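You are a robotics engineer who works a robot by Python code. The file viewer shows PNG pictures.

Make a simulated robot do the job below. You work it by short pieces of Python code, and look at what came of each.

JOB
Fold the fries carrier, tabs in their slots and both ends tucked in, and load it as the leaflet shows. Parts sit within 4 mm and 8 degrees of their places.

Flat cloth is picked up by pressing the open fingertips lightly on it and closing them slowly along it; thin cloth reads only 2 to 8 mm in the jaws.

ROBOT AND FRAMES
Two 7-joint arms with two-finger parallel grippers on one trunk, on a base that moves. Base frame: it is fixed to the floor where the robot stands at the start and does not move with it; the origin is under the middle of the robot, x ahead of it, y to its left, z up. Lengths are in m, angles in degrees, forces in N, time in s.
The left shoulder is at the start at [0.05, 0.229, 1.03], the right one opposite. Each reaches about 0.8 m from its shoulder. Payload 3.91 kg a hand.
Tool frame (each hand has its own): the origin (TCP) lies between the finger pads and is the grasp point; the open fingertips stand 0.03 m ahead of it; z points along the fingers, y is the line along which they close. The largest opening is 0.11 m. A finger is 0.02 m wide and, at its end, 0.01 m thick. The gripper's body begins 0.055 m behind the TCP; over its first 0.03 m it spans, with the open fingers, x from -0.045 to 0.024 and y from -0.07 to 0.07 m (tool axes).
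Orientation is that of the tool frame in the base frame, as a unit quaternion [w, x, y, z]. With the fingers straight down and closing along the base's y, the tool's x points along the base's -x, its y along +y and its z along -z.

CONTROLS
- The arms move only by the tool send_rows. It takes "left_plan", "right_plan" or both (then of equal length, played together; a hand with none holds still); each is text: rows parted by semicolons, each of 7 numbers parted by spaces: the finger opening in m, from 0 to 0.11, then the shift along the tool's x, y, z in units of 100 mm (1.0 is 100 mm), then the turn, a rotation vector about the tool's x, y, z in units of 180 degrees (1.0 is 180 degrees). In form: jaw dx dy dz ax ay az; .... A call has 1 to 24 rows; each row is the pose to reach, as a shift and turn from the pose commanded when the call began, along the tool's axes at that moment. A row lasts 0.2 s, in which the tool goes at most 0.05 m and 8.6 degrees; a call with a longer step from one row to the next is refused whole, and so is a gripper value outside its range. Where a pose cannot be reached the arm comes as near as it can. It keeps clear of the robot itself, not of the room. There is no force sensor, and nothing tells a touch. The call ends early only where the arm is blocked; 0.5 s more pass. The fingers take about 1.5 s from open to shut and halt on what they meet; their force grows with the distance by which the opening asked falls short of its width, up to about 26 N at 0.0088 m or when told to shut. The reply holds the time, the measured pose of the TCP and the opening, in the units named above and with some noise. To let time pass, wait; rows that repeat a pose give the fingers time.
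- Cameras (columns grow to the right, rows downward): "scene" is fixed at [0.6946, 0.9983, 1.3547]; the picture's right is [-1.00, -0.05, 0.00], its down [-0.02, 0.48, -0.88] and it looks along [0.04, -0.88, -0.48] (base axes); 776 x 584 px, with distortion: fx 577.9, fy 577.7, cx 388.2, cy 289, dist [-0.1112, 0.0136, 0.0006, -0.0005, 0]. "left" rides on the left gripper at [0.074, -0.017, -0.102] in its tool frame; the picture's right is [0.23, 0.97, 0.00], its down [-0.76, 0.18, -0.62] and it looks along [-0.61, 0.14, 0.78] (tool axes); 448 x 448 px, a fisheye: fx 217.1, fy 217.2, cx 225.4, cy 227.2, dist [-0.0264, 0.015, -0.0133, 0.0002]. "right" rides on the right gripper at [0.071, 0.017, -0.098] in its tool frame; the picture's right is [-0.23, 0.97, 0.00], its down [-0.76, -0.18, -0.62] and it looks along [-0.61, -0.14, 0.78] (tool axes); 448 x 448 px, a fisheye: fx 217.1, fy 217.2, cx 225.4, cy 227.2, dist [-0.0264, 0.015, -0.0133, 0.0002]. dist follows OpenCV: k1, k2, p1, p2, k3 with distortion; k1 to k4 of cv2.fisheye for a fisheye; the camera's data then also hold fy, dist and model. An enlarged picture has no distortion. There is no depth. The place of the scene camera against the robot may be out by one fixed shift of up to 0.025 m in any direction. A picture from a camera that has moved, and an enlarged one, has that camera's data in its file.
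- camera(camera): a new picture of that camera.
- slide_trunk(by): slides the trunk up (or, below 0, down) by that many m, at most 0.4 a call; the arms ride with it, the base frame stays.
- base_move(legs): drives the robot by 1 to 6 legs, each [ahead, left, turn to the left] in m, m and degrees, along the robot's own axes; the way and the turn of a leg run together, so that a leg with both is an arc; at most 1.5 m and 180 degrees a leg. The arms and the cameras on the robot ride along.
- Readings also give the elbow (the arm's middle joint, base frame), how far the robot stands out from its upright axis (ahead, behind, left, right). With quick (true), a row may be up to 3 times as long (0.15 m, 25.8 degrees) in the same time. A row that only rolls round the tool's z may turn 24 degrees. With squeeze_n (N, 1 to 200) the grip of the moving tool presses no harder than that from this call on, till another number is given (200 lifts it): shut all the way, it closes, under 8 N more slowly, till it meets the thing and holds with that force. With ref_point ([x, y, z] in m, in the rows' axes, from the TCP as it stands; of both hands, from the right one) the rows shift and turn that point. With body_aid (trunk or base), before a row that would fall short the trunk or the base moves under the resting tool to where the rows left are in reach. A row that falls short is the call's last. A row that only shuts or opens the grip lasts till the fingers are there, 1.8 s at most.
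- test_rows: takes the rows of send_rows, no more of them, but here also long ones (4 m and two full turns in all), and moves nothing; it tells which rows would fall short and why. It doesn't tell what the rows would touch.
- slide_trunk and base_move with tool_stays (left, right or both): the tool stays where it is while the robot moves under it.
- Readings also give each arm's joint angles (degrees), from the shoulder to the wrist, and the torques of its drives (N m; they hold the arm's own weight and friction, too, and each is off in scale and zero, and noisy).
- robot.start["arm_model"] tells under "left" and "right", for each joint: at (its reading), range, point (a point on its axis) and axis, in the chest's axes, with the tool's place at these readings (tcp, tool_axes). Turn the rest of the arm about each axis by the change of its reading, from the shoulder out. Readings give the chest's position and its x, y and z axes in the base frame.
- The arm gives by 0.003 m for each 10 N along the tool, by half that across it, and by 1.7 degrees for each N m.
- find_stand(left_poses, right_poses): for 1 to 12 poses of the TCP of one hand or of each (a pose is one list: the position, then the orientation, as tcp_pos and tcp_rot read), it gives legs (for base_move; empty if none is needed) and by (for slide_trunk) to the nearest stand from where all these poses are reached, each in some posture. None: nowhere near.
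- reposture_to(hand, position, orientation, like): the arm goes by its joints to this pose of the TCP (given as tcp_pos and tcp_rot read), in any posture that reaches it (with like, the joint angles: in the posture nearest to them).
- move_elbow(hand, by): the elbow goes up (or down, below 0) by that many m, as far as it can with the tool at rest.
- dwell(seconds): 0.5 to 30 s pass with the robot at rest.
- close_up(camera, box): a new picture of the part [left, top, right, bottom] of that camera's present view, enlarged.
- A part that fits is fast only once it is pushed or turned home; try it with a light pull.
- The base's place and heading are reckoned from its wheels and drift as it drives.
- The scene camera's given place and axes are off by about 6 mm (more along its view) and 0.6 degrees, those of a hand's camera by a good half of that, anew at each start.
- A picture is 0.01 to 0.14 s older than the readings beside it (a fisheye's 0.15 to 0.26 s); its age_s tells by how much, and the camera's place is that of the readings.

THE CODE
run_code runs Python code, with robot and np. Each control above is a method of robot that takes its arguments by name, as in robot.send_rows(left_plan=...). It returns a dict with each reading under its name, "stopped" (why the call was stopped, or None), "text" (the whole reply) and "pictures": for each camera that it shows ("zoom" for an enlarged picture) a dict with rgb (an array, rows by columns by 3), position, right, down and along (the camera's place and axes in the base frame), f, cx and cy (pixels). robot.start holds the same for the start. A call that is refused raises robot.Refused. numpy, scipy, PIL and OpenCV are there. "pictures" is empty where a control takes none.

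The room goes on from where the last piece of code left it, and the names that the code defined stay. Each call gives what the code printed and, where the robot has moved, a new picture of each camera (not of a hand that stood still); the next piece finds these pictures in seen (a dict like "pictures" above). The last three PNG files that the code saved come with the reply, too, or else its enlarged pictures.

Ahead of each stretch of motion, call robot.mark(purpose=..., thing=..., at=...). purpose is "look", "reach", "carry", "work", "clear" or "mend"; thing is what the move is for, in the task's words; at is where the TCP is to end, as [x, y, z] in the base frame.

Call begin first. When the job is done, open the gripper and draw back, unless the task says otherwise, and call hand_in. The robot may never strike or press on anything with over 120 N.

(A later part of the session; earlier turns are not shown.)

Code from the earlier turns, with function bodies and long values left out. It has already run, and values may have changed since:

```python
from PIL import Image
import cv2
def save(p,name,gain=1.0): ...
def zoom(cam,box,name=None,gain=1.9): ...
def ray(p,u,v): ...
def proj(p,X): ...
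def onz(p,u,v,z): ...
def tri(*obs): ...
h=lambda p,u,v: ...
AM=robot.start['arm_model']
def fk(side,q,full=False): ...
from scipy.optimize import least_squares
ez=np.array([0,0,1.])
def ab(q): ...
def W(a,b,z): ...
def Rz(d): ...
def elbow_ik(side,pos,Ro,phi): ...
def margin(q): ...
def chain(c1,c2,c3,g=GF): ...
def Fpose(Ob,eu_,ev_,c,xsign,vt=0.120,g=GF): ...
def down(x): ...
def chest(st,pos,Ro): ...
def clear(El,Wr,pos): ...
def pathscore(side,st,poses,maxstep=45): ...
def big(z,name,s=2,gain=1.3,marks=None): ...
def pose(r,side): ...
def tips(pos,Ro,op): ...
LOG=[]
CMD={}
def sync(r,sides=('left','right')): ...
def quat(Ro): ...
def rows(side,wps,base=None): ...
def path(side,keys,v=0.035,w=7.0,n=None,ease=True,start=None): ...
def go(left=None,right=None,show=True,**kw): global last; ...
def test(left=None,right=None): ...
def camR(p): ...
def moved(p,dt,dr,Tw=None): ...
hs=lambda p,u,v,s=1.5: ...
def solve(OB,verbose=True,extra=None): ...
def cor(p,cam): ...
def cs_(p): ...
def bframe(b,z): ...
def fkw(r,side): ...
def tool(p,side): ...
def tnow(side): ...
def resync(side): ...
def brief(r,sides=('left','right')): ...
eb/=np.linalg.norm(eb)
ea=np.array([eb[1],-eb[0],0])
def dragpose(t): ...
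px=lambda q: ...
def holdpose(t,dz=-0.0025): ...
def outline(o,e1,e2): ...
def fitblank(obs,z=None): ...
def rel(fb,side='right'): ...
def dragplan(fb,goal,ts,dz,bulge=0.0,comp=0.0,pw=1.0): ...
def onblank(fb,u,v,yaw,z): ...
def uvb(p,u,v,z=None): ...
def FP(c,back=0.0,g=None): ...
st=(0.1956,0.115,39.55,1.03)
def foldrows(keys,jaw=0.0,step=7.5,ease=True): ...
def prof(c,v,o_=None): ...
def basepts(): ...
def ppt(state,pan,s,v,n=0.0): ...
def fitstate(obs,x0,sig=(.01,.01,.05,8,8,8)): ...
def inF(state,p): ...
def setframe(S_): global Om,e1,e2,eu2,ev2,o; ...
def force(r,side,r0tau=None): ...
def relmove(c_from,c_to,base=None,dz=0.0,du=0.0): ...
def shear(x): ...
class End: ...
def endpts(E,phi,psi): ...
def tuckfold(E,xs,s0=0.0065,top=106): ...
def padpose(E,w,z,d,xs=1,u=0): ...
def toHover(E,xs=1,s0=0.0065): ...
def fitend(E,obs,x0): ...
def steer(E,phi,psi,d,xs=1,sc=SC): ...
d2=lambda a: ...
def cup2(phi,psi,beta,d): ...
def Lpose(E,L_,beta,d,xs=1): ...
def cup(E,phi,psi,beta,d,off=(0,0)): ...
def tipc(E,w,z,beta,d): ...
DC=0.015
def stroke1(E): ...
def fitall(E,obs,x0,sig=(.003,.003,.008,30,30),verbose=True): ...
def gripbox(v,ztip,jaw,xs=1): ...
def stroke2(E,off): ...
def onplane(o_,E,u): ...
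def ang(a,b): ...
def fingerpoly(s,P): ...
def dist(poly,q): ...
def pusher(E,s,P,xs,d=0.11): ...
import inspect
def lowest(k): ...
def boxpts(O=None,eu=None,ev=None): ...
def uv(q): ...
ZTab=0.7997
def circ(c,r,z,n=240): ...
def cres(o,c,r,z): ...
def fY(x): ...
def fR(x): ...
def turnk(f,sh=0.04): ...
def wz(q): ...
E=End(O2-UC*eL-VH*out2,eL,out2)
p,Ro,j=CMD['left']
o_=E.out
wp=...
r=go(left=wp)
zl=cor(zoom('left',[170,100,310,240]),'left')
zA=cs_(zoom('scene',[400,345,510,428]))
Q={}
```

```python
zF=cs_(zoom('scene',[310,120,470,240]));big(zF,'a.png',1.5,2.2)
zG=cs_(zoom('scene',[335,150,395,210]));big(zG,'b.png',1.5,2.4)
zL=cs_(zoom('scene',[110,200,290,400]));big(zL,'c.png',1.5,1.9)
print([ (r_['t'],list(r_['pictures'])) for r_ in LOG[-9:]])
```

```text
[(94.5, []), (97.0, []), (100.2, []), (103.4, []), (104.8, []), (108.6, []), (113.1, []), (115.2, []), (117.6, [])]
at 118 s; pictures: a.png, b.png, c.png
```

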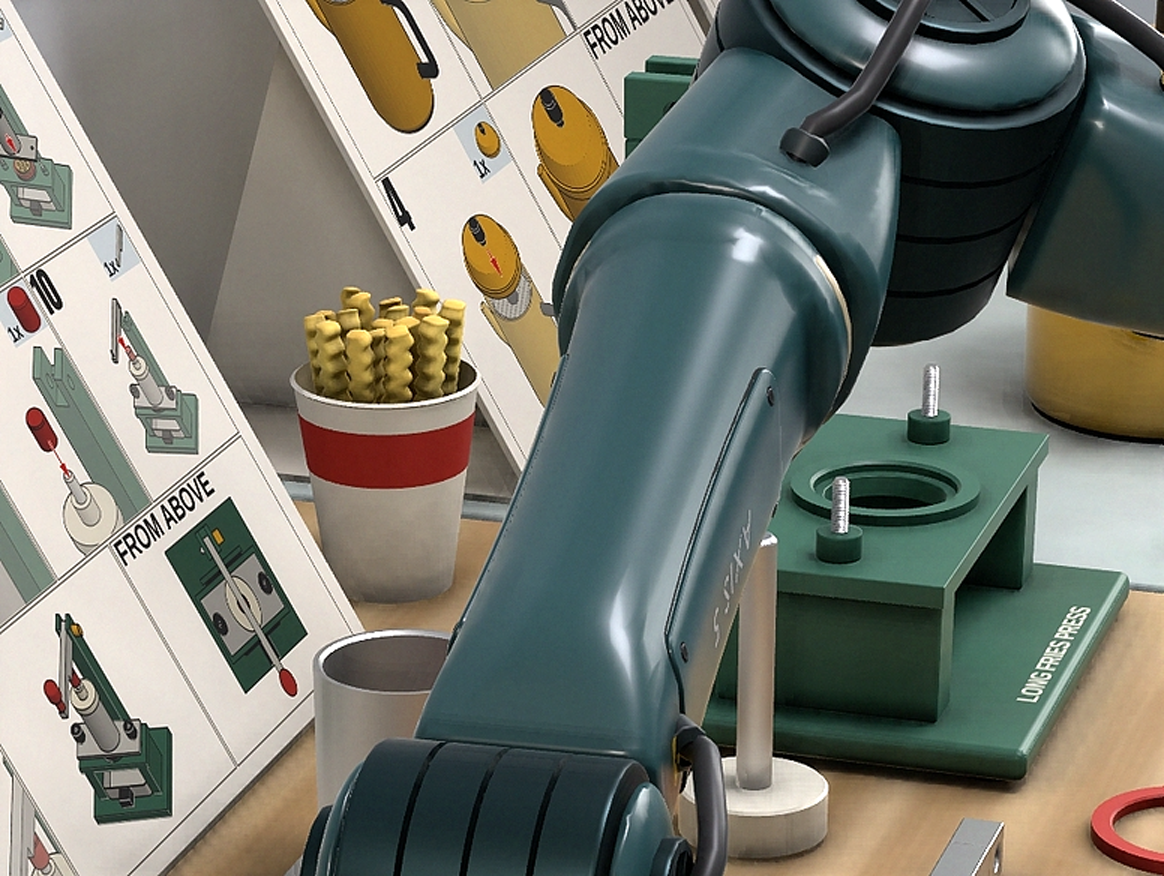

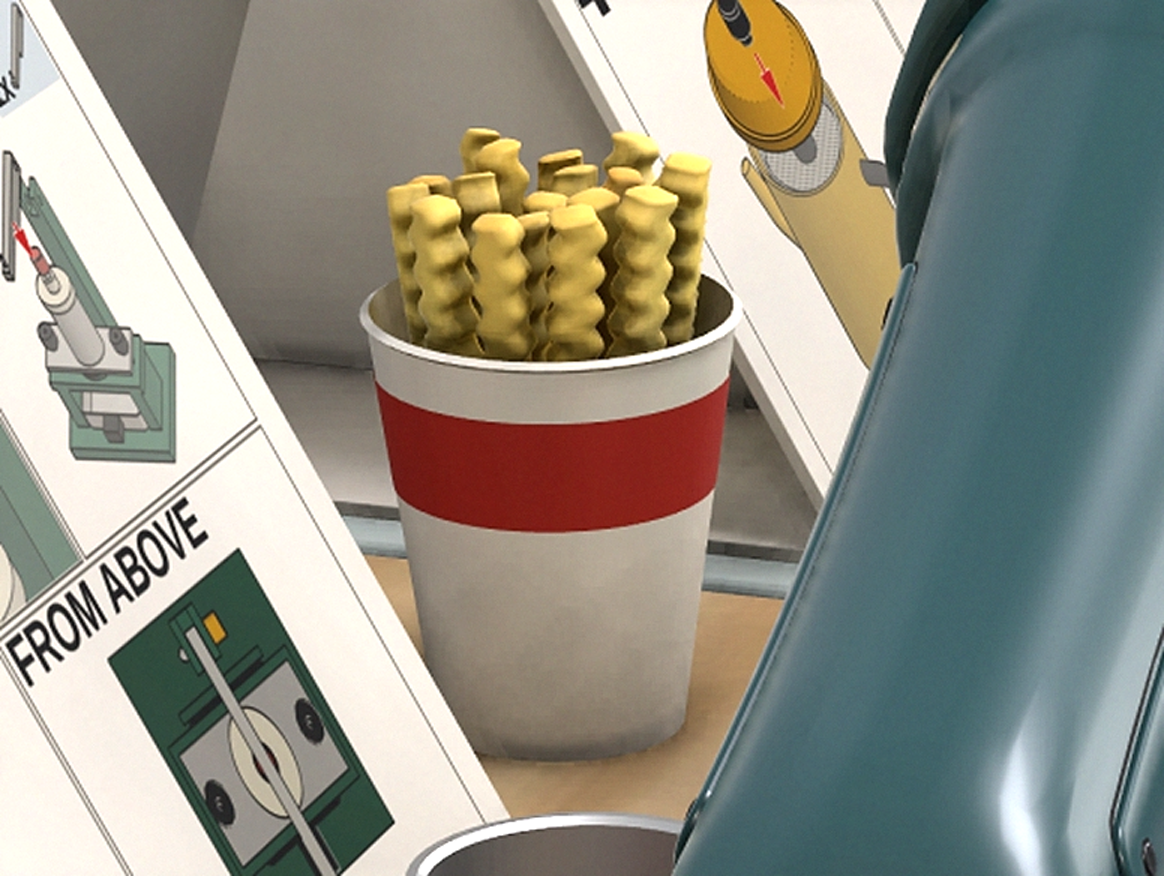

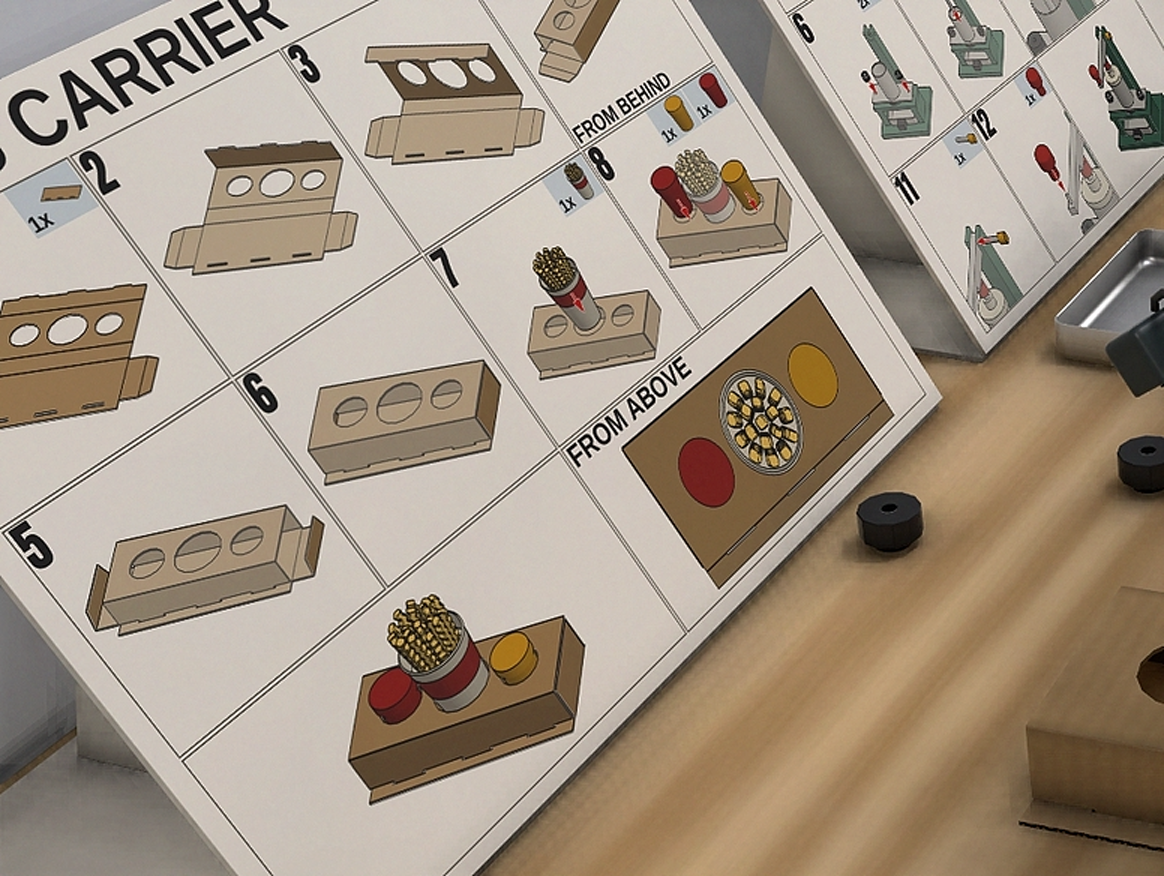

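```python
obsF=[('top',hs(zG,*p)) for p in[(360,316),(742,312),(550,370),(450,360),(660,356)]]+[('base',hs(zG,*p)) for p in[(565,761),(686,715),(640,750),(490,756)]]
def fF(x):
    c=x[:2];D={'top':(x[2],ZTab+x[3]),'base':(x[4],ZTab)}
    return [cres(o,c,*D[k]) for k,o in obsF]
s=least_squares(fF,[0.835,-0.51,0.04,0.085,0.027],x_scale=0.001,diff_step=1e-4);print(s.x*1000,np.round(s.fun,1));xF=s.x;print(ab(np.r_[xF[:2],0]))
o,d=ray(*hs(zG,560,165));k=np.linalg.norm(xF[:2]-o[:2])/np.linalg.norm(d[:2]);print('fries top',(o+k*d)[2]-ZTab)
S0=cs_(robot.start['pictures']['scene'])
crop=S0['rgb'][90:330,290:560];Image.fromarray(np.clip(cv2.resize(crop,None,fx=4,fy=4,interpolation=cv2.INTER_CUBIC)*2.0,0,255).astype(np.uint8)).save('a.png')
print(S0['position'],zG['position'])
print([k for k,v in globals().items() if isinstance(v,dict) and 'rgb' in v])
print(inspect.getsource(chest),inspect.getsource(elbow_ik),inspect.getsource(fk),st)
```

```text
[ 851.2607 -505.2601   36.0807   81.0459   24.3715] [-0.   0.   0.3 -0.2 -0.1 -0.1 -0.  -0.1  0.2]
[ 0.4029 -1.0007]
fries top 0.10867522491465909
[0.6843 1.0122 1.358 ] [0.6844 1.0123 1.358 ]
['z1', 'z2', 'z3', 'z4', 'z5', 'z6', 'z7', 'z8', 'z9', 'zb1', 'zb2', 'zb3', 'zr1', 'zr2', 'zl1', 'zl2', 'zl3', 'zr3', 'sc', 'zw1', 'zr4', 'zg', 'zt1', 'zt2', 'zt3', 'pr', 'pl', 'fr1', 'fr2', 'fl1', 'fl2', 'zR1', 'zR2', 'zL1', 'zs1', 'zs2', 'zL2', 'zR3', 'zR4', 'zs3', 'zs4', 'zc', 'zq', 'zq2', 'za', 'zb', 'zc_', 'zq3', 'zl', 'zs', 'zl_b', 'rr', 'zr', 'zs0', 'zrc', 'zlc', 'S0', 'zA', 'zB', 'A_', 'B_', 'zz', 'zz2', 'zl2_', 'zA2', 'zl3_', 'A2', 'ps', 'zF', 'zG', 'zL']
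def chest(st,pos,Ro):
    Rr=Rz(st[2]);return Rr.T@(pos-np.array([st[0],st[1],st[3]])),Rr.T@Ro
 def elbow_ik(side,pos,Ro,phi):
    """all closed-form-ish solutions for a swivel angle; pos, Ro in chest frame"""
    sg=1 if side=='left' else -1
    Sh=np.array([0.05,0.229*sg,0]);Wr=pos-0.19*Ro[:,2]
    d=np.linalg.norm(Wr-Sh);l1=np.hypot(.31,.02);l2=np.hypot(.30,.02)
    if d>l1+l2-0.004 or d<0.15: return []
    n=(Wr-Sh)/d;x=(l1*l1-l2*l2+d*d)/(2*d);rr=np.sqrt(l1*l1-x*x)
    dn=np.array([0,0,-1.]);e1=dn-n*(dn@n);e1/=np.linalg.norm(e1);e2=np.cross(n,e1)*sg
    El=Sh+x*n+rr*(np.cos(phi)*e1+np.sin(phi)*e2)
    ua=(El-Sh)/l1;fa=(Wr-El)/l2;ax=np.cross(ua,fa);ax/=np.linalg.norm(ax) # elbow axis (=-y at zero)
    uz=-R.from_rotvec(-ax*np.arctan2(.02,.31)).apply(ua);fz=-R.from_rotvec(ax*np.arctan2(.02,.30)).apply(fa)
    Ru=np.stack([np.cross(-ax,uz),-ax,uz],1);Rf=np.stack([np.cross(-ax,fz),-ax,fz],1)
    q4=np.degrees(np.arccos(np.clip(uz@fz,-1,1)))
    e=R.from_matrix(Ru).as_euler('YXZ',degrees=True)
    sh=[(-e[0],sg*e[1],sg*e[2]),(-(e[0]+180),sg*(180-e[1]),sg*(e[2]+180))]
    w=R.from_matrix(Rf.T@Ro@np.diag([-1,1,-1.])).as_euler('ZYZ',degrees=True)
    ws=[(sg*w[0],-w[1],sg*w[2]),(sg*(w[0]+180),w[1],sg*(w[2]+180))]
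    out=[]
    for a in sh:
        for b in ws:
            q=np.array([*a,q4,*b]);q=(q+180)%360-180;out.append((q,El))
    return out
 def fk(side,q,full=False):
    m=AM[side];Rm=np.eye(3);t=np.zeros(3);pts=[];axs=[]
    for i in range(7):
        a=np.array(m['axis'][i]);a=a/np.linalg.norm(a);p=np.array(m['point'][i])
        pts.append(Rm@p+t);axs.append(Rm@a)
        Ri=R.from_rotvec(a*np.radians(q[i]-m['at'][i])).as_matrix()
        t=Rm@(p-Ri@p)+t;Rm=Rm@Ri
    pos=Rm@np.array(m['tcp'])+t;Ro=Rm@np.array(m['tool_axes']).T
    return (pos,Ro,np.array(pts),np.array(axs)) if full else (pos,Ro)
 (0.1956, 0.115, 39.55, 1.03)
at 118 s; pictures: a.png
```

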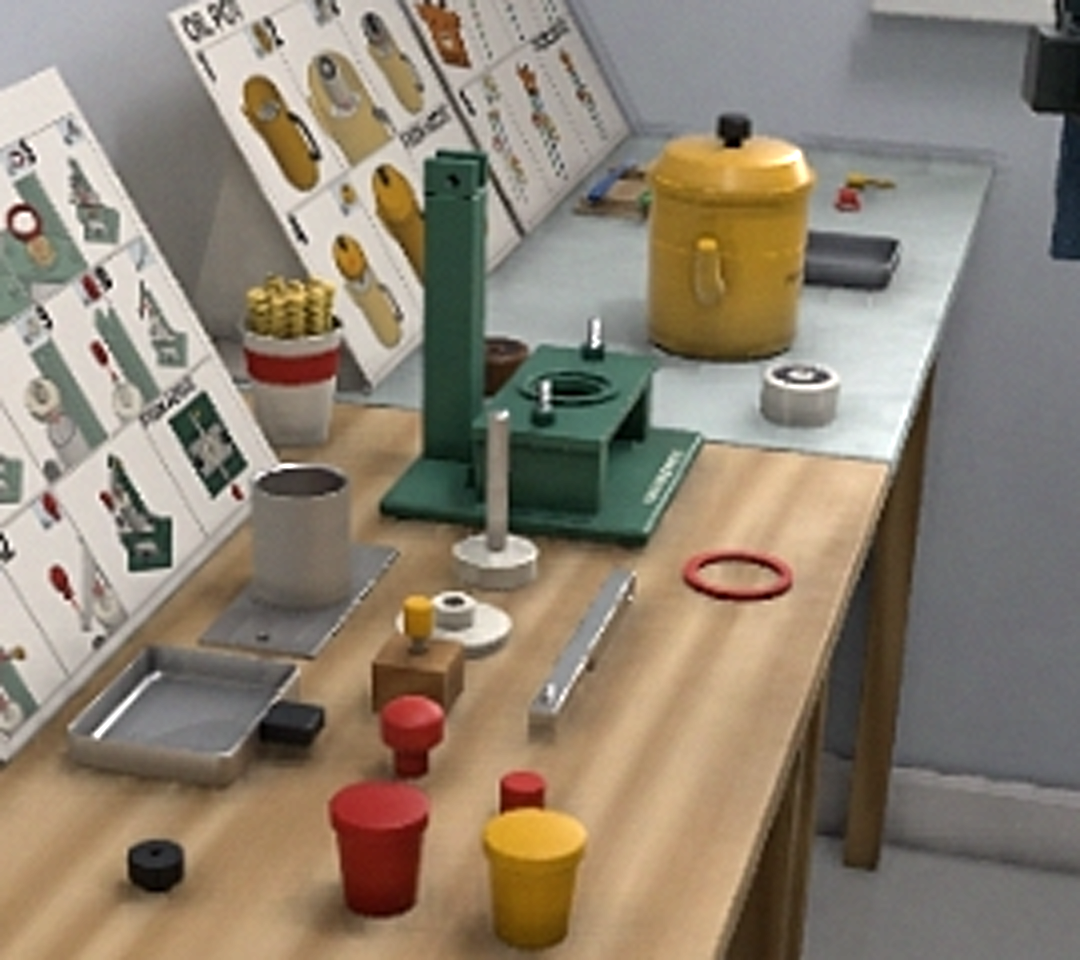

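```python
c4=lambda u,v:(S0,290+(u+.5)/4-.5,90+(v+.5)/4-.5)
def height(o,xy):
    a,d=ray(*o);k=np.linalg.norm(xy[:2]-a[:2])/np.linalg.norm(d[:2]);return (a+k*d)[2]-ZTab
OB={}
for nm,b_,zb,t_ in [('column',(450,462),0.012,(455,160)),('barrel',(300,585),0.003,(300,480)),('plunger',(497,570),0,(497,412)),('press stud',(592,440),0.012,(595,318)),('pin',(418,700),0,(418,598)),('knob',(412,770),0,(412,705)),('pot',(722,335),0,(735,118))]:
    q=onz(*c4(*b_),ZTab+zb);OB[nm]=(q,height(c4(*t_),q));print(nm,ab(q),q[:2],round(OB[nm][1],3))
for nm,p_ in [('plate fl',(380,515)),('plate fr',(648,542)),('plate br',(703,440)),('oil leaflet foot',(370,392)),('press leaflet foot L',(0,768)),('table end front',(888,462)),('table end',(400,407)),('brown',(500,385))]: print(nm,ab(onz(*c4(*p_),ZTab)))
# leaflet: foot line a~0.38 ; right edge from the enlarged view
e1=hs(zF,362,630);e2=hs(zF,0,25)
pf=onz(*hs(zF,165,876),ZTab);pg=onz(*hs(zF,312,728),ZTab);print('foot',ab(pf),ab(pg))
dl=(pg-pf)/np.linalg.norm(pg-pf)
for lean in(25,30,35):
    nh=np.cross(dl,ez);nh*=np.sign(nh@ea);upv=np.cos(np.radians(lean))*ez+np.sin(np.radians(lean))*nh;n=np.cross(dl,upv)
    res=[]
    for o in (e1,e2,c4(52,68)):
        a,d=ray(*o);q=a+d*((pf-a)@n)/(d@n);res.append(np.r_[ab(q),q[2]-ZTab].round(3))
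    print(lean,res)
print('shoulder R',ab(np.r_[(np.array(st[:2])+(Rz(st[2])@[0.05,-0.229,0])[:2]),0]))
```

```text
column [ 0.2777 -0.9577] [ 0.7403 -0.4332] 0.213
barrel [ 0.311  -0.7559] [ 0.8215 -0.2455] 0.07
plunger [ 0.2071 -0.8199] [ 0.7051 -0.2825] 0.101
press stud [ 0.1977 -1.028 ] [ 0.6456 -0.482 ] 0.098
pin [ 0.2006 -0.6366] [ 0.7433 -0.103 ] 0.06
knob [ 0.18   -0.5595] [ 0.7419 -0.0232] 0.037
pot [ 0.1625 -1.3261] [ 0.5392 -0.7628] 0.171
plate fl [ 0.3022 -0.8827]
plate fr [ 0.1289 -0.8916]
plate br [ 0.1312 -1.0844]
oil leaflet foot [ 0.3835 -1.109 ]
press leaflet foot L [ 0.3816 -0.4976]
table end front [ 0.0024 -1.0824]
table end [ 0.3526 -1.0843]
brown [ 0.2969 -1.1535]
foot [ 0.3786 -0.7158] [ 0.3783 -0.8506]
25 [array([ 0.384, -0.918,  0.012]), array([ 0.488, -0.864,  0.236]), array([ 0.506, -0.867,  0.275])]
30 [array([ 0.385, -0.92 ,  0.011]), array([ 0.508, -0.906,  0.225]), array([ 0.53 , -0.917,  0.264])]
35 [array([ 0.385, -0.922,  0.01 ]), array([ 0.528, -0.948,  0.215]), array([ 0.555, -0.967,  0.253])]
shoulder R [-0.1696 -0.6535]
at 118 s; pictures: none, as the robot has not moved
```

```python
def stand(a,b,th,z): q=W(a,b,0);return (q[0],q[1],th-14.0,z)
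print(np.degrees(np.arctan2(ea[1],ea[0])),ab(np.r_[st[:2],0]))
def xdir(d): return Rz(d)@ea
def keyposes(bb,yF=0,yP=60,yS=0):
    aC=0.135
    P_=[(W(0.403,-1.001,ZTab+0.215),down(xdir(yF))),(W(0.403,-1.001,ZTab+0.093),down(xdir(yF))),(W(0.395,-0.995,ZTab+0.215),down(xdir(yF))),(W(0.34,-0.8,ZTab+0.22),down(xdir(yF+(yP-yF)*.3))),(W(0.24,-0.55,ZTab+0.2),down(xdir(yF+(yP-yF)*.65))),(W(aC,bb,ZTab+0.15),down(xdir(yP))),(W(aC,bb,ZTab+0.095),down(xdir(yP)))]
    Q_=[(W(0.156,-0.433,ZTab+0.068),down(xdir(yS))),(W(aC+0.0665,bb,ZTab+0.12),down(xdir(yS))),(W(aC+0.0665,bb,ZTab+0.07),down(xdir(yS)))]
    return P_,Q_
res=[]
for a_ in(-0.36,-0.33):
  for b_ in(-0.62,-0.66,-0.70):
    for th in(35,45,53.5):
      for z_ in(1.10,1.16):
        s_=stand(a_,b_,th,z_);P_,Q_=keyposes(-0.295)
        sh=np.array([s_[0],s_[1],z_])+Rz(s_[2])@[0.05,-0.229,0]
        dmax=[np.linalg.norm(p+0.19*ez-sh) for p,_ in P_+Q_]
        if max(dmax)>0.60: continue
        m,q=pathscore('right',s_,P_+Q_,maxstep=70)
        res.append((round(m,1),a_,b_,th,z_,round(dmax[1],3),round(dmax[-1],3)))
for x in sorted(res,reverse=True)[:20]: print(x)
print([m['range'] for m in [AM['right']]])
```

```text
-14.019591594317326 [-0.3835 -0.5577]
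(np.float64(22.5), -0.33, -0.62, 53.5, 1.16, np.float64(0.597), np.float64(0.537))
(np.float64(22.5), -0.33, -0.66, 53.5, 1.16, np.float64(0.579), np.float64(0.569))
(np.float64(20.6), -0.33, -0.62, 45, 1.16, np.float64(0.598), np.float64(0.571))
(np.float64(15.4), -0.33, -0.66, 53.5, 1.1, np.float64(0.574), np.float64(0.561))
(np.float64(9.8), -0.33, -0.7, 53.5, 1.1, np.float64(0.558), np.float64(0.595))
(np.float64(2.0), -0.33, -0.66, 45, 1.1, np.float64(0.577), np.float64(0.596))
[[[-66.0, 170.0], [-23.0, 147.0], [-147.0, 147.0], [2.0, 144.0], [-164.0, 164.0], [-115.0, 115.0], [-172.0, 172.0]]]
at 118 s; pictures: none, as the robot has not moved
```

```python
ps=cs_(robot.camera(camera='scene')['pictures']['scene'])
for nm,px,zs in[('knee',(507,468),(0.3,0.4,0.5)),('foot',(545,555),(0.02,)),('hip',(632,310),(0.7,0.75,0.8))]:
    print(nm,[ab(onz(ps,*px,z_)).round(3) for z_ in zs])
p,Ro,j=CMD['left'];o_=E.out
robot.mark(purpose='work',thing='tuck in the second end',at=(p-0.0019*o_).round(3).tolist())
r=go(left=[(p-0.0012*o_,Ro,j),(p-0.0019*o_,Ro,j)])
zl=cor(zoom('left',[170,100,310,240]),'left');big(zl,'a.png',2,2.0)
zA=cs_(zoom('scene',[400,345,510,428]));big(zA,'b.png',1.5,2.8)
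```

```text
knee [array([-0.098, -0.615]), array([-0.101, -0.517]), array([-0.103, -0.418])]
foot [array([-0.233, -0.607])]
hip [array([-0.318, -0.775]), array([-0.303, -0.683]), array([-0.289, -0.591])]
t 118.1 stopped None
left pos [0.6014 0.3276 0.8417] err mm [-1.7 -0.7 -1. ] (read [-2.7  0.7  1. ] ) rot err [ 0.08 -0.01 -0.21] open 0.0154 
   q [83.7, 23.2, -106.4, 115.2, 3.4, -42.0, -2.8] tau [17.65, -1.22, 11.13, -1.12, -1.07, 0.01, -0.2]
at 118 s; pictures: scene, a.png, b.png
```

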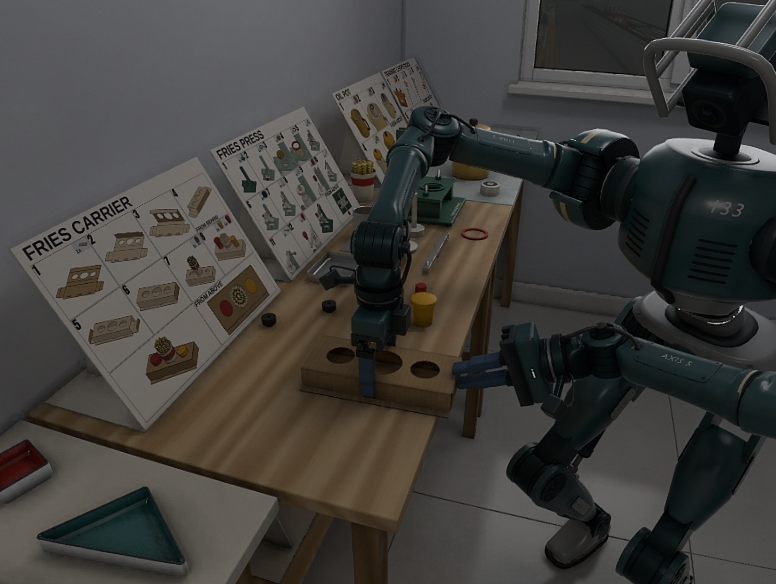

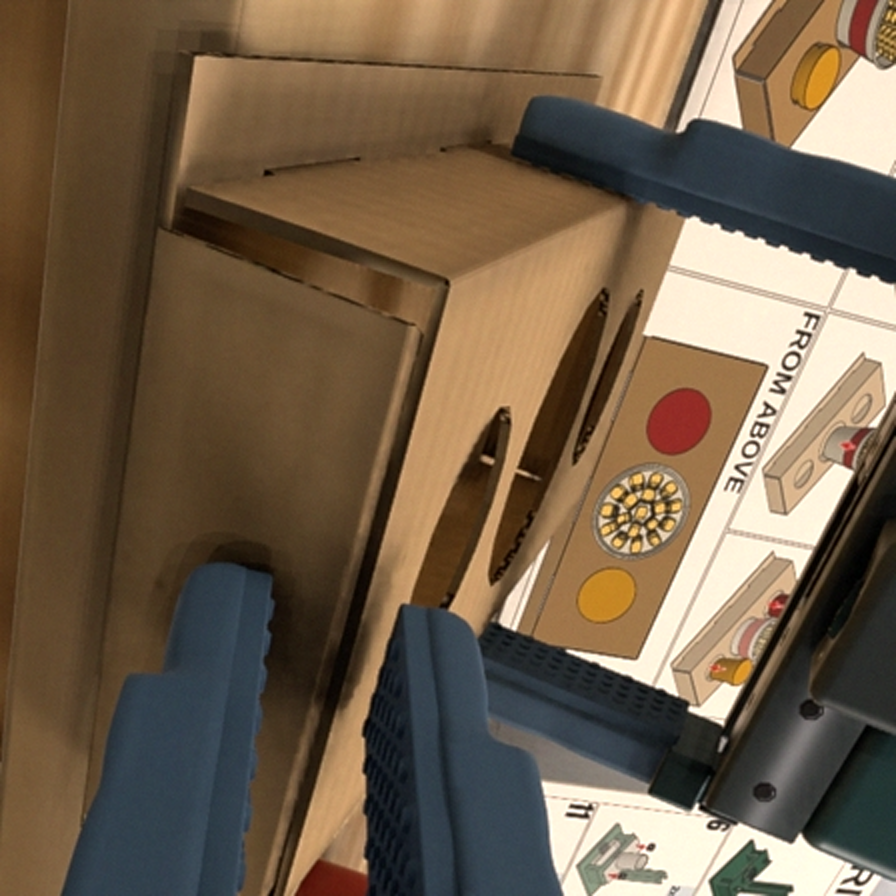

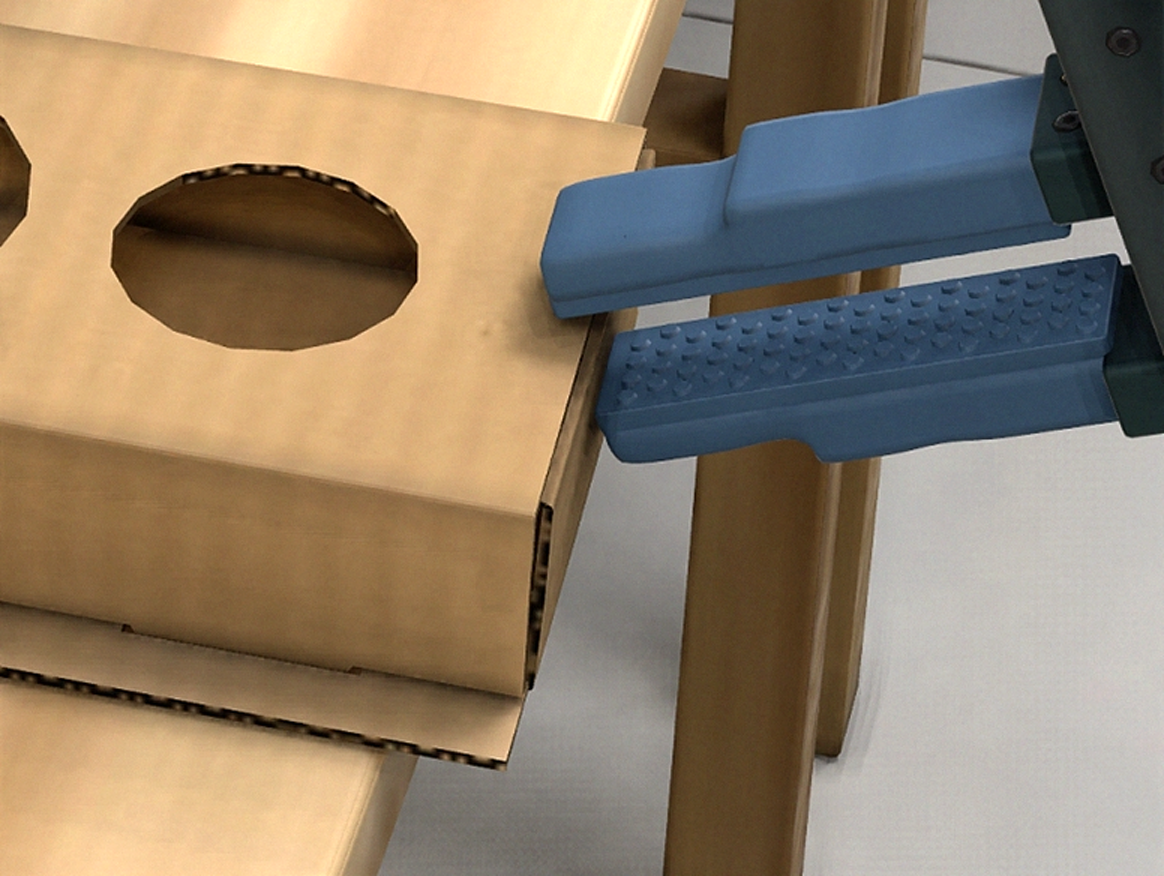

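```python
p,Ro,j=CMD['left'];o_=E.out
wl=[(p-0.0007*o_,Ro,j),(p+0.004*o_,Ro,j)];wl+=path('left',[(p+0.15*o_+0.03*ez,Ro,j)],start=wl[-1],v=0.03)
pR,RR,jR=CMD['right']
cen=E.P(-0.1153-0.0018,0);yaw=np.degrees(np.arctan2(np.cross(E.out,-ea)[2],E.out@-ea));print('yaw fix',yaw)
tgt=W(0.137,-0.295,cen[2])
pT=tgt+Rz(yaw)@(pR-cen);RT=Rz(yaw)@RR
wr=[(pR,RR,jR)]*2+[(pR+0.005*ez,RR,jR)]
wr+=path('right',[((pR+pT)/2+0.011*ez,Rz(yaw/2)@RR,jR),(pT+0.008*ez,RT,jR)],start=wr[-1],v=0.02)+[(pT+0.003*ez,RT,jR)]
print(len(wl),len(wr),test(left=wl),test(right=wr))
robot.mark(purpose='carry',thing='fries carrier, onto the table',at=pT.round(3).tolist())
r=go(left=wl,right=wr)
zl=cor(zoom('left',[170,120,290,240]),'left');big(zl,'a.png',2,2.0)
zA=cs_(zoom('scene',[270,290,460,430]));big(zA,'b.png',1.5,2.4)
```

```text
yaw fix -2.959128618937265
9 9 left hand would fall short: row 9 (row 9: joint 4 at its end (1 is at the shoulder); short by 0.005 m and 0.0 degrees; the last pose is in reach with the trunk moved by 0.05 m; with body_aid the robot looks for a place from which the rows are in reach) every row is in reach
t 120.3 stopped None
left pos [0.4612 0.3568 0.8708] err mm [ 5.3 -0.4 -1.9] (read [ 5.1 -0.4 -2.4] ) rot err [ 0.06 -0.26 -0.11] open 0.0147 
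   q [86.2, 48.0, -110.4, 143.9, -1.3, -46.8, -5.0] tau [10.76, 0.77, 7.04, 1.97, -0.83, 0.17, -0.24]
right pos [0.7685 0.2446 0.8413] err mm [0.3 2.7 0.6] (read [-0.9  1.8  0.6] ) rot err [ 0.06 -0.1   0.07] open 0.0937 
   q [111.7, 42.1, -122.9, 86.1, -72.1, 73.9, 92.4] tau [11.57, -2.53, 5.12, -2.55, 0.05, -0.02, -0.09]
at 120 s; pictures: scene, right, left, a.png, b.png
```

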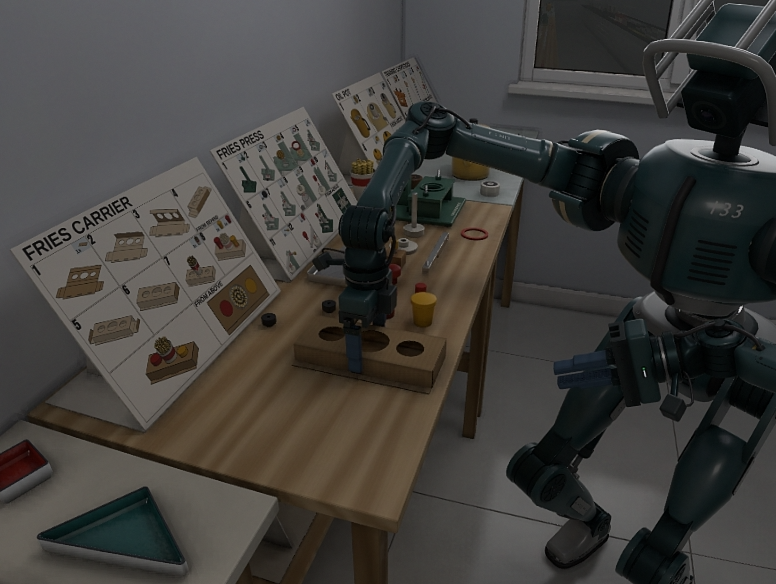

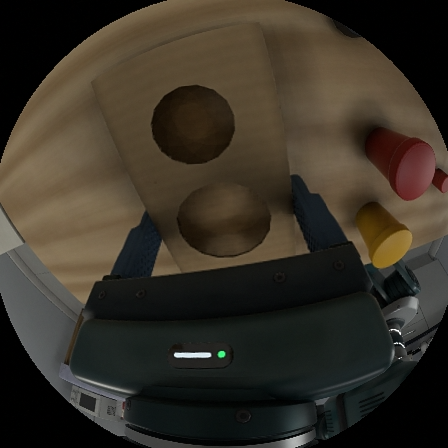

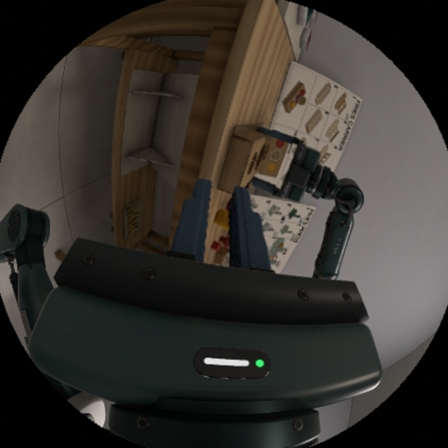

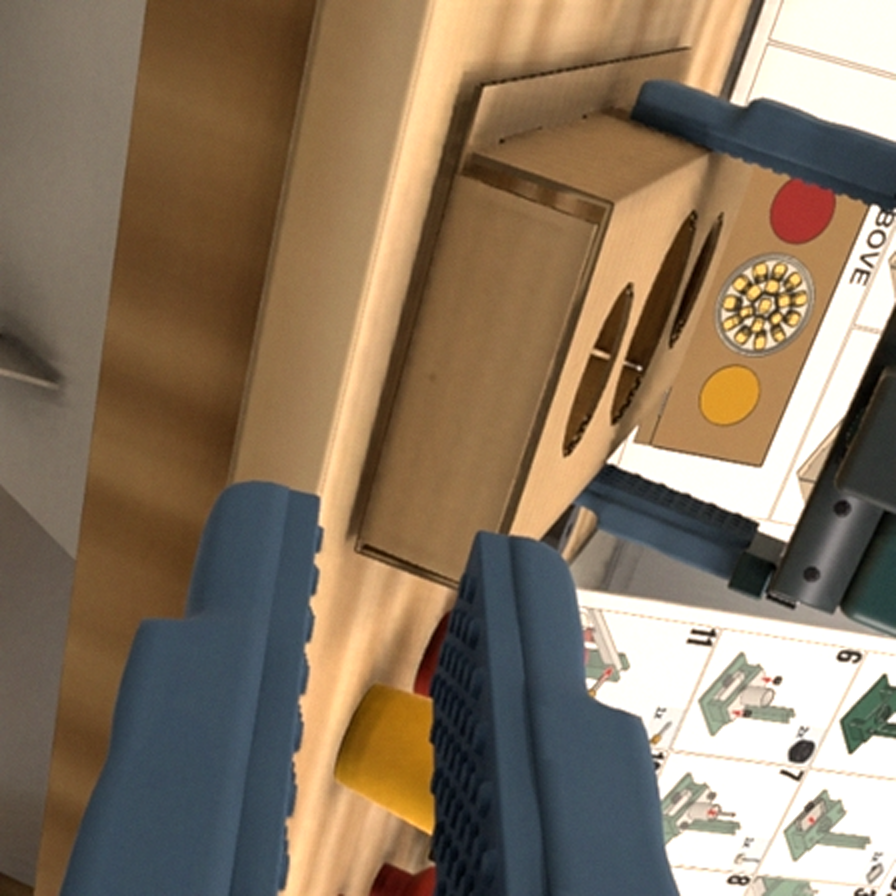

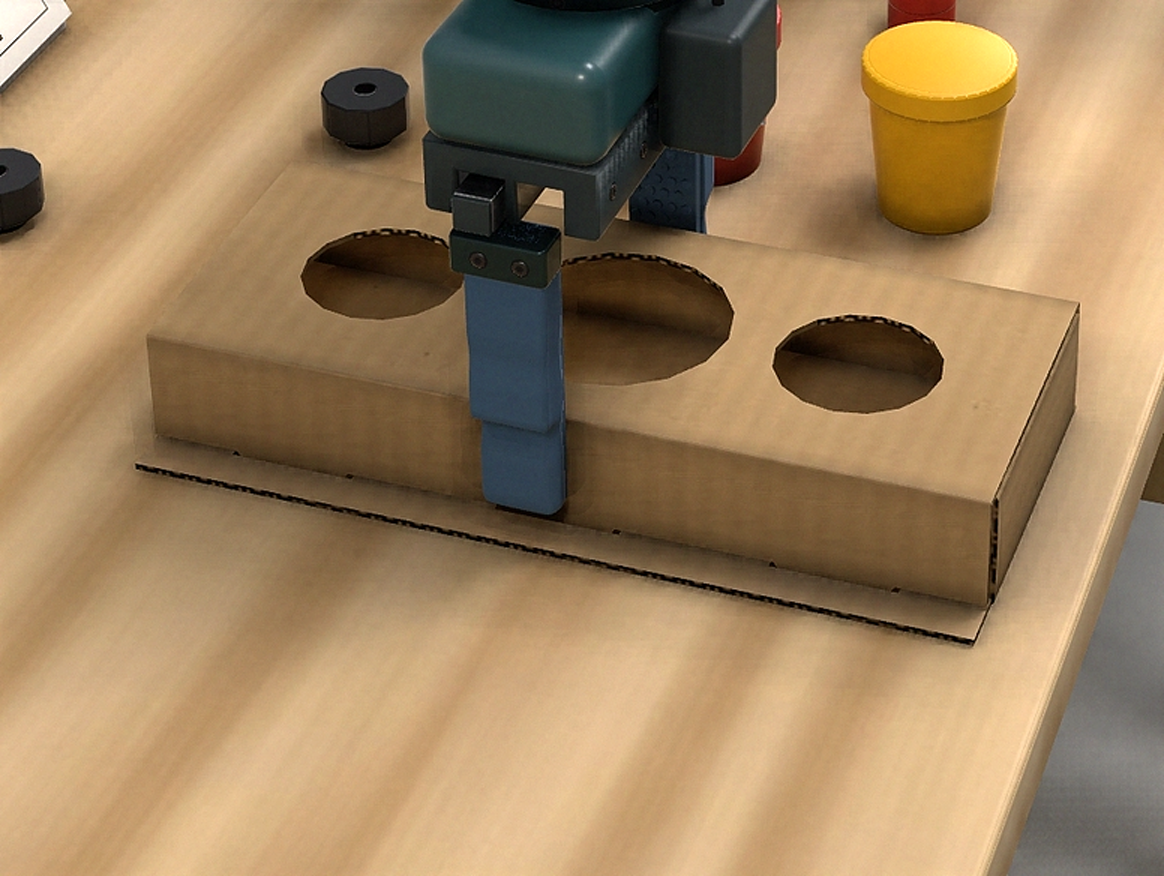

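```python
zA2=cs_(zoom('scene',[415,330,465,398]));big(zA2,'a.png',1.5,2.8)
zl2=cor(zoom('left',[220,122,262,164]),'left');big(zl2,'b.png',2,2.0)
print(r['text'])
```

```text
t: 120.3
left_tcp_pos: [0.461, 0.3567, 0.8703]
left_tcp_rot: [0.434, 0.64, 0.525, 0.356]
left_opening: 0.0147
left_joint angles: [86.2, 48.0, -110.4, 143.9, -1.3, -46.8, -5.0]
left_joint torques: [10.76, 0.77, 7.04, 1.97, -0.83, 0.17, -0.24]
left_elbow: [0.1204, 0.6313, 1.0042]
left hand out of reach, approached as far as the arm can: row 9 (row 9: joint 4 at its end (1 is at the shoulder); short by 0.005 m and 0.0 degrees)
right_tcp_pos: [0.7674, 0.2437, 0.8414]
right_tcp_rot: [-0.001, 0.99, -0.139, 0.001]
right_opening: 0.0937
right_joint angles: [111.7, 42.1, -122.9, 86.1, -72.1, 73.9, 92.4]
right_joint torques: [11.57, -2.53, 5.12, -2.55, 0.05, -0.02, -0.09]
right_elbow: [0.6799, -0.0354, 1.1074]
left joints allow a turn about the tool's z of: [210.0, -280.0]
right joints allow a turn about the tool's z of: [80.0, -260.0]
trunk travel left (down, up): [-0.25, 0.253]
robot x, y, heading: [0.1933, 0.1147, 39.9]
stands out: [0.581, 0.295, 0.513, 0.498]
chest position: [0.1959, 0.1153, 1.0285]
chest axes: [[0.7709, 0.637, 0.0001], [-0.637, 0.7709, -0.0001], [-0.0001, 0.0, 1.0]]
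at 120 s; pictures: a.png, b.png
```

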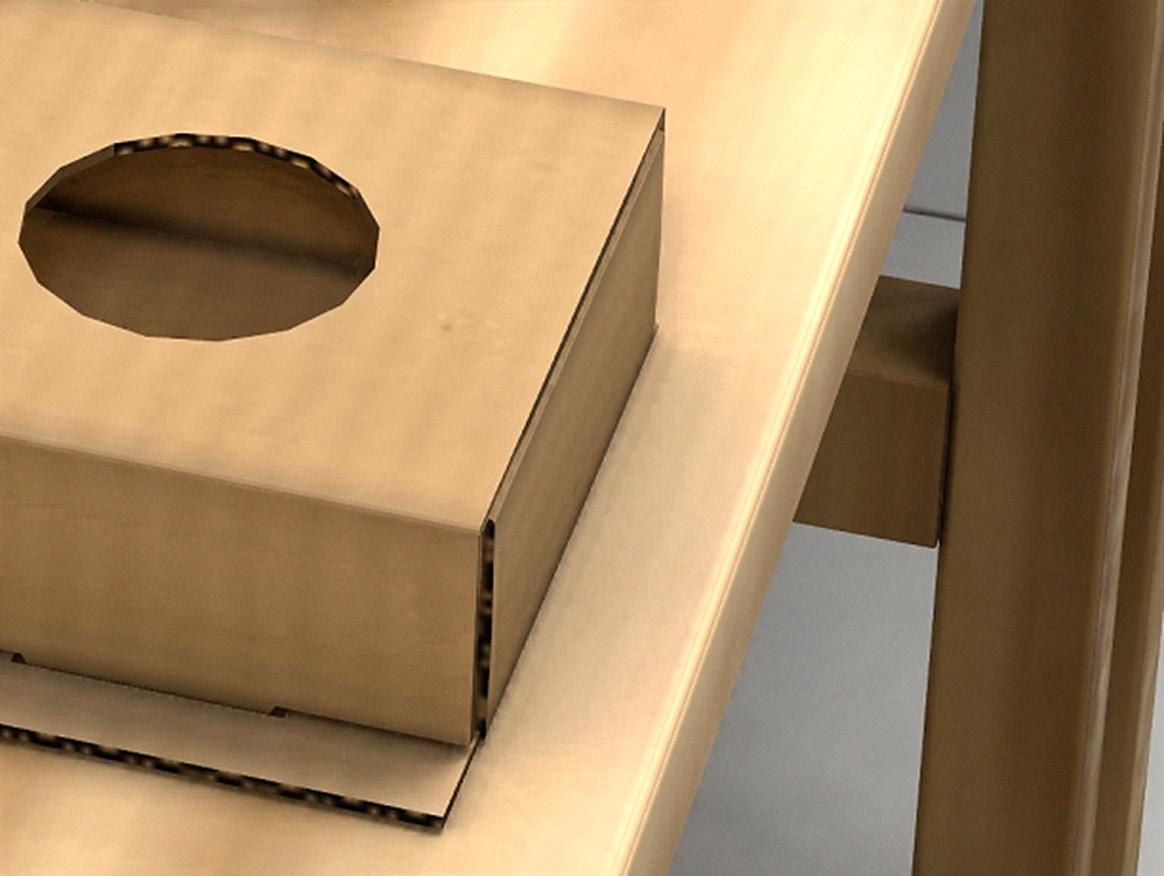

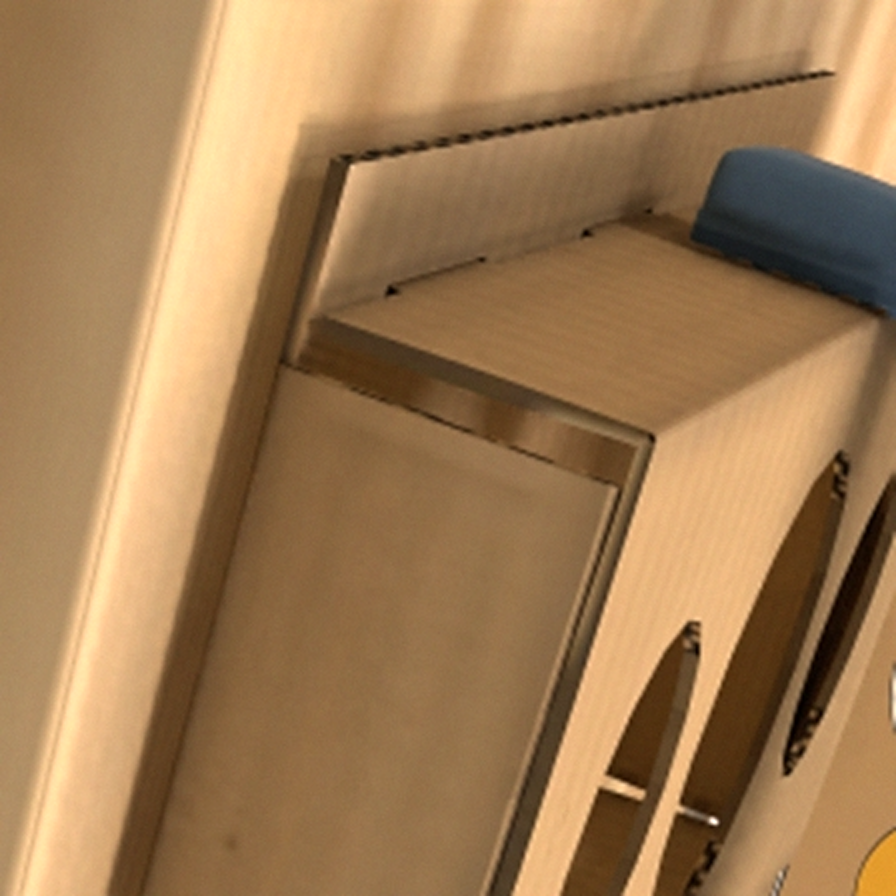

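```python
def abz(q): return np.r_[ab(q),q[2]-ZTab].round(4)
for nm,o1,o2 in (('lip corner',hs(zA2,446,817),h(zl2,351,163)),('top corner',hs(zA2,478,531),h(zl2,655,437)),('wall hinge',hs(zA2,487,737),h(zl2,282,363)),('wall top',hs(zA2,495,523),h(zl2,610,487)),('lip far',hs(zA,136,463),h(zl2,833,75)),('B bottom',hs(zA2,658,328),h(zl,356,552))):
    q,e=tri(o1,o2);print(nm,abz(q),np.round(np.array(e)*1000,1))
```

```text
lip corner [ 0.0209 -0.2343  0.0041] [0.9 0.9]
top corner [ 0.0213 -0.2468  0.0368] [1.1 1.1]
wall hinge [ 0.0202 -0.2515  0.0028] [0.8 0.8]
wall top [ 0.0204 -0.2518  0.0346] [1.1 1.1]
lip far [ 0.2502 -0.2376  0.0032] [0.4 0.4]
B bottom [ 0.0192 -0.3407  0.0023] [1.3 1.3]
at 120 s; pictures: none, as the robot has not moved
```

```python
pR,RR,jR=CMD['right']
wr=[(pR-0.002*ez,RR,jR),(pR-0.002*ez,RR,0.11),(pR+0.010*ez,RR,0.11),(pR+0.030*ez,RR,0.11),(pR+0.042*ez,RR,0.11)]
robot.mark(purpose='clear',thing='fries carrier',at=wr[-1][0].round(3).tolist())
r=go(right=wr)
pr0=cor(robot.camera(camera='right')['pictures']['right'],'right')
zA=cs_(zoom('scene',[270,290,460,430]));big(zA,'b.png',1.5,2.4)
if not r['stopped']:
    d=0.053*ea-0.097*eb;leg=Rz(-39.6)@d;print(leg)
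    robot.mark(purpose='reach',thing='fries cup',at=(wr[-1][0]+d+0.12*ez).round(3).tolist())
    r1=robot.slide_trunk(by=0.12);print(r1['stopped'],r1['chest position'])
    r2=robot.base_move(legs=[[float(leg[0]),float(leg[1]),0.0]]);print(r2['text'])
    pr1=cor(robot.camera(camera='right')['pictures']['right'],'right');big(pr1,'r.png',2,1.5)
    zF=cs_(zoom('scene',[290,100,490,250]));big(zF,'a.png',1.5,2.2)
```

```text
t 121.8 stopped None
right pos [0.7696 0.2431 0.8839] err mm [1.3 1.2 1.1] (read [0.6 0.4 0.2] ) rot err [ 0.06 -0.12  0.19] open 0.1104 
   q [115.9, 42.1, -122.0, 85.5, -69.6, 78.3, 91.4] tau [12.1, -2.33, 5.77, -3.17, 0.05, -0.01, -0.11]
[-0.0467 -0.1002  0.    ]
None [0.197, 0.1161, 1.15]
t: 125.6
left_tcp_pos: [0.4887, 0.2483, 0.9922]
left_tcp_rot: [0.434, 0.64, 0.525, 0.356]
left_opening: 0.0147
left_joint angles: [86.8, 47.7, -111.2, 143.8, -1.9, -46.8, -4.2]
left_joint torques: [11.49, 0.86, 7.54, 1.45, -0.77, 0.08, -0.22]
left_elbow: [0.1498, 0.5244, 1.1308]
right_tcp_pos: [0.7952, 0.1329, 1.0042]
right_tcp_rot: [-0.002, 0.99, -0.14, 0.001]
right_opening: 0.1104
right_joint angles: [116.3, 41.9, -122.5, 85.4, -69.2, 78.1, 91.3]
right_joint torques: [12.29, -2.67, 5.63, -2.96, 0.03, -0.02, -0.07]
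right_elbow: [0.7018, -0.1464, 1.247]
trunk travel left (down, up): [-0.37, 0.133]
robot x, y, heading: [0.2244, 0.0091, 39.6]
stands out: [0.586, 0.295, 0.512, 0.497]
chest position: [0.2231, 0.0076, 1.1493]
chest axes: [[0.7723, 0.6353, 0.0002], [-0.6353, 0.7723, 0.0003], [0.0, -0.0003, 1.0]]
at 126 s; pictures: scene, right, left, b.png, r.png, a.png
```

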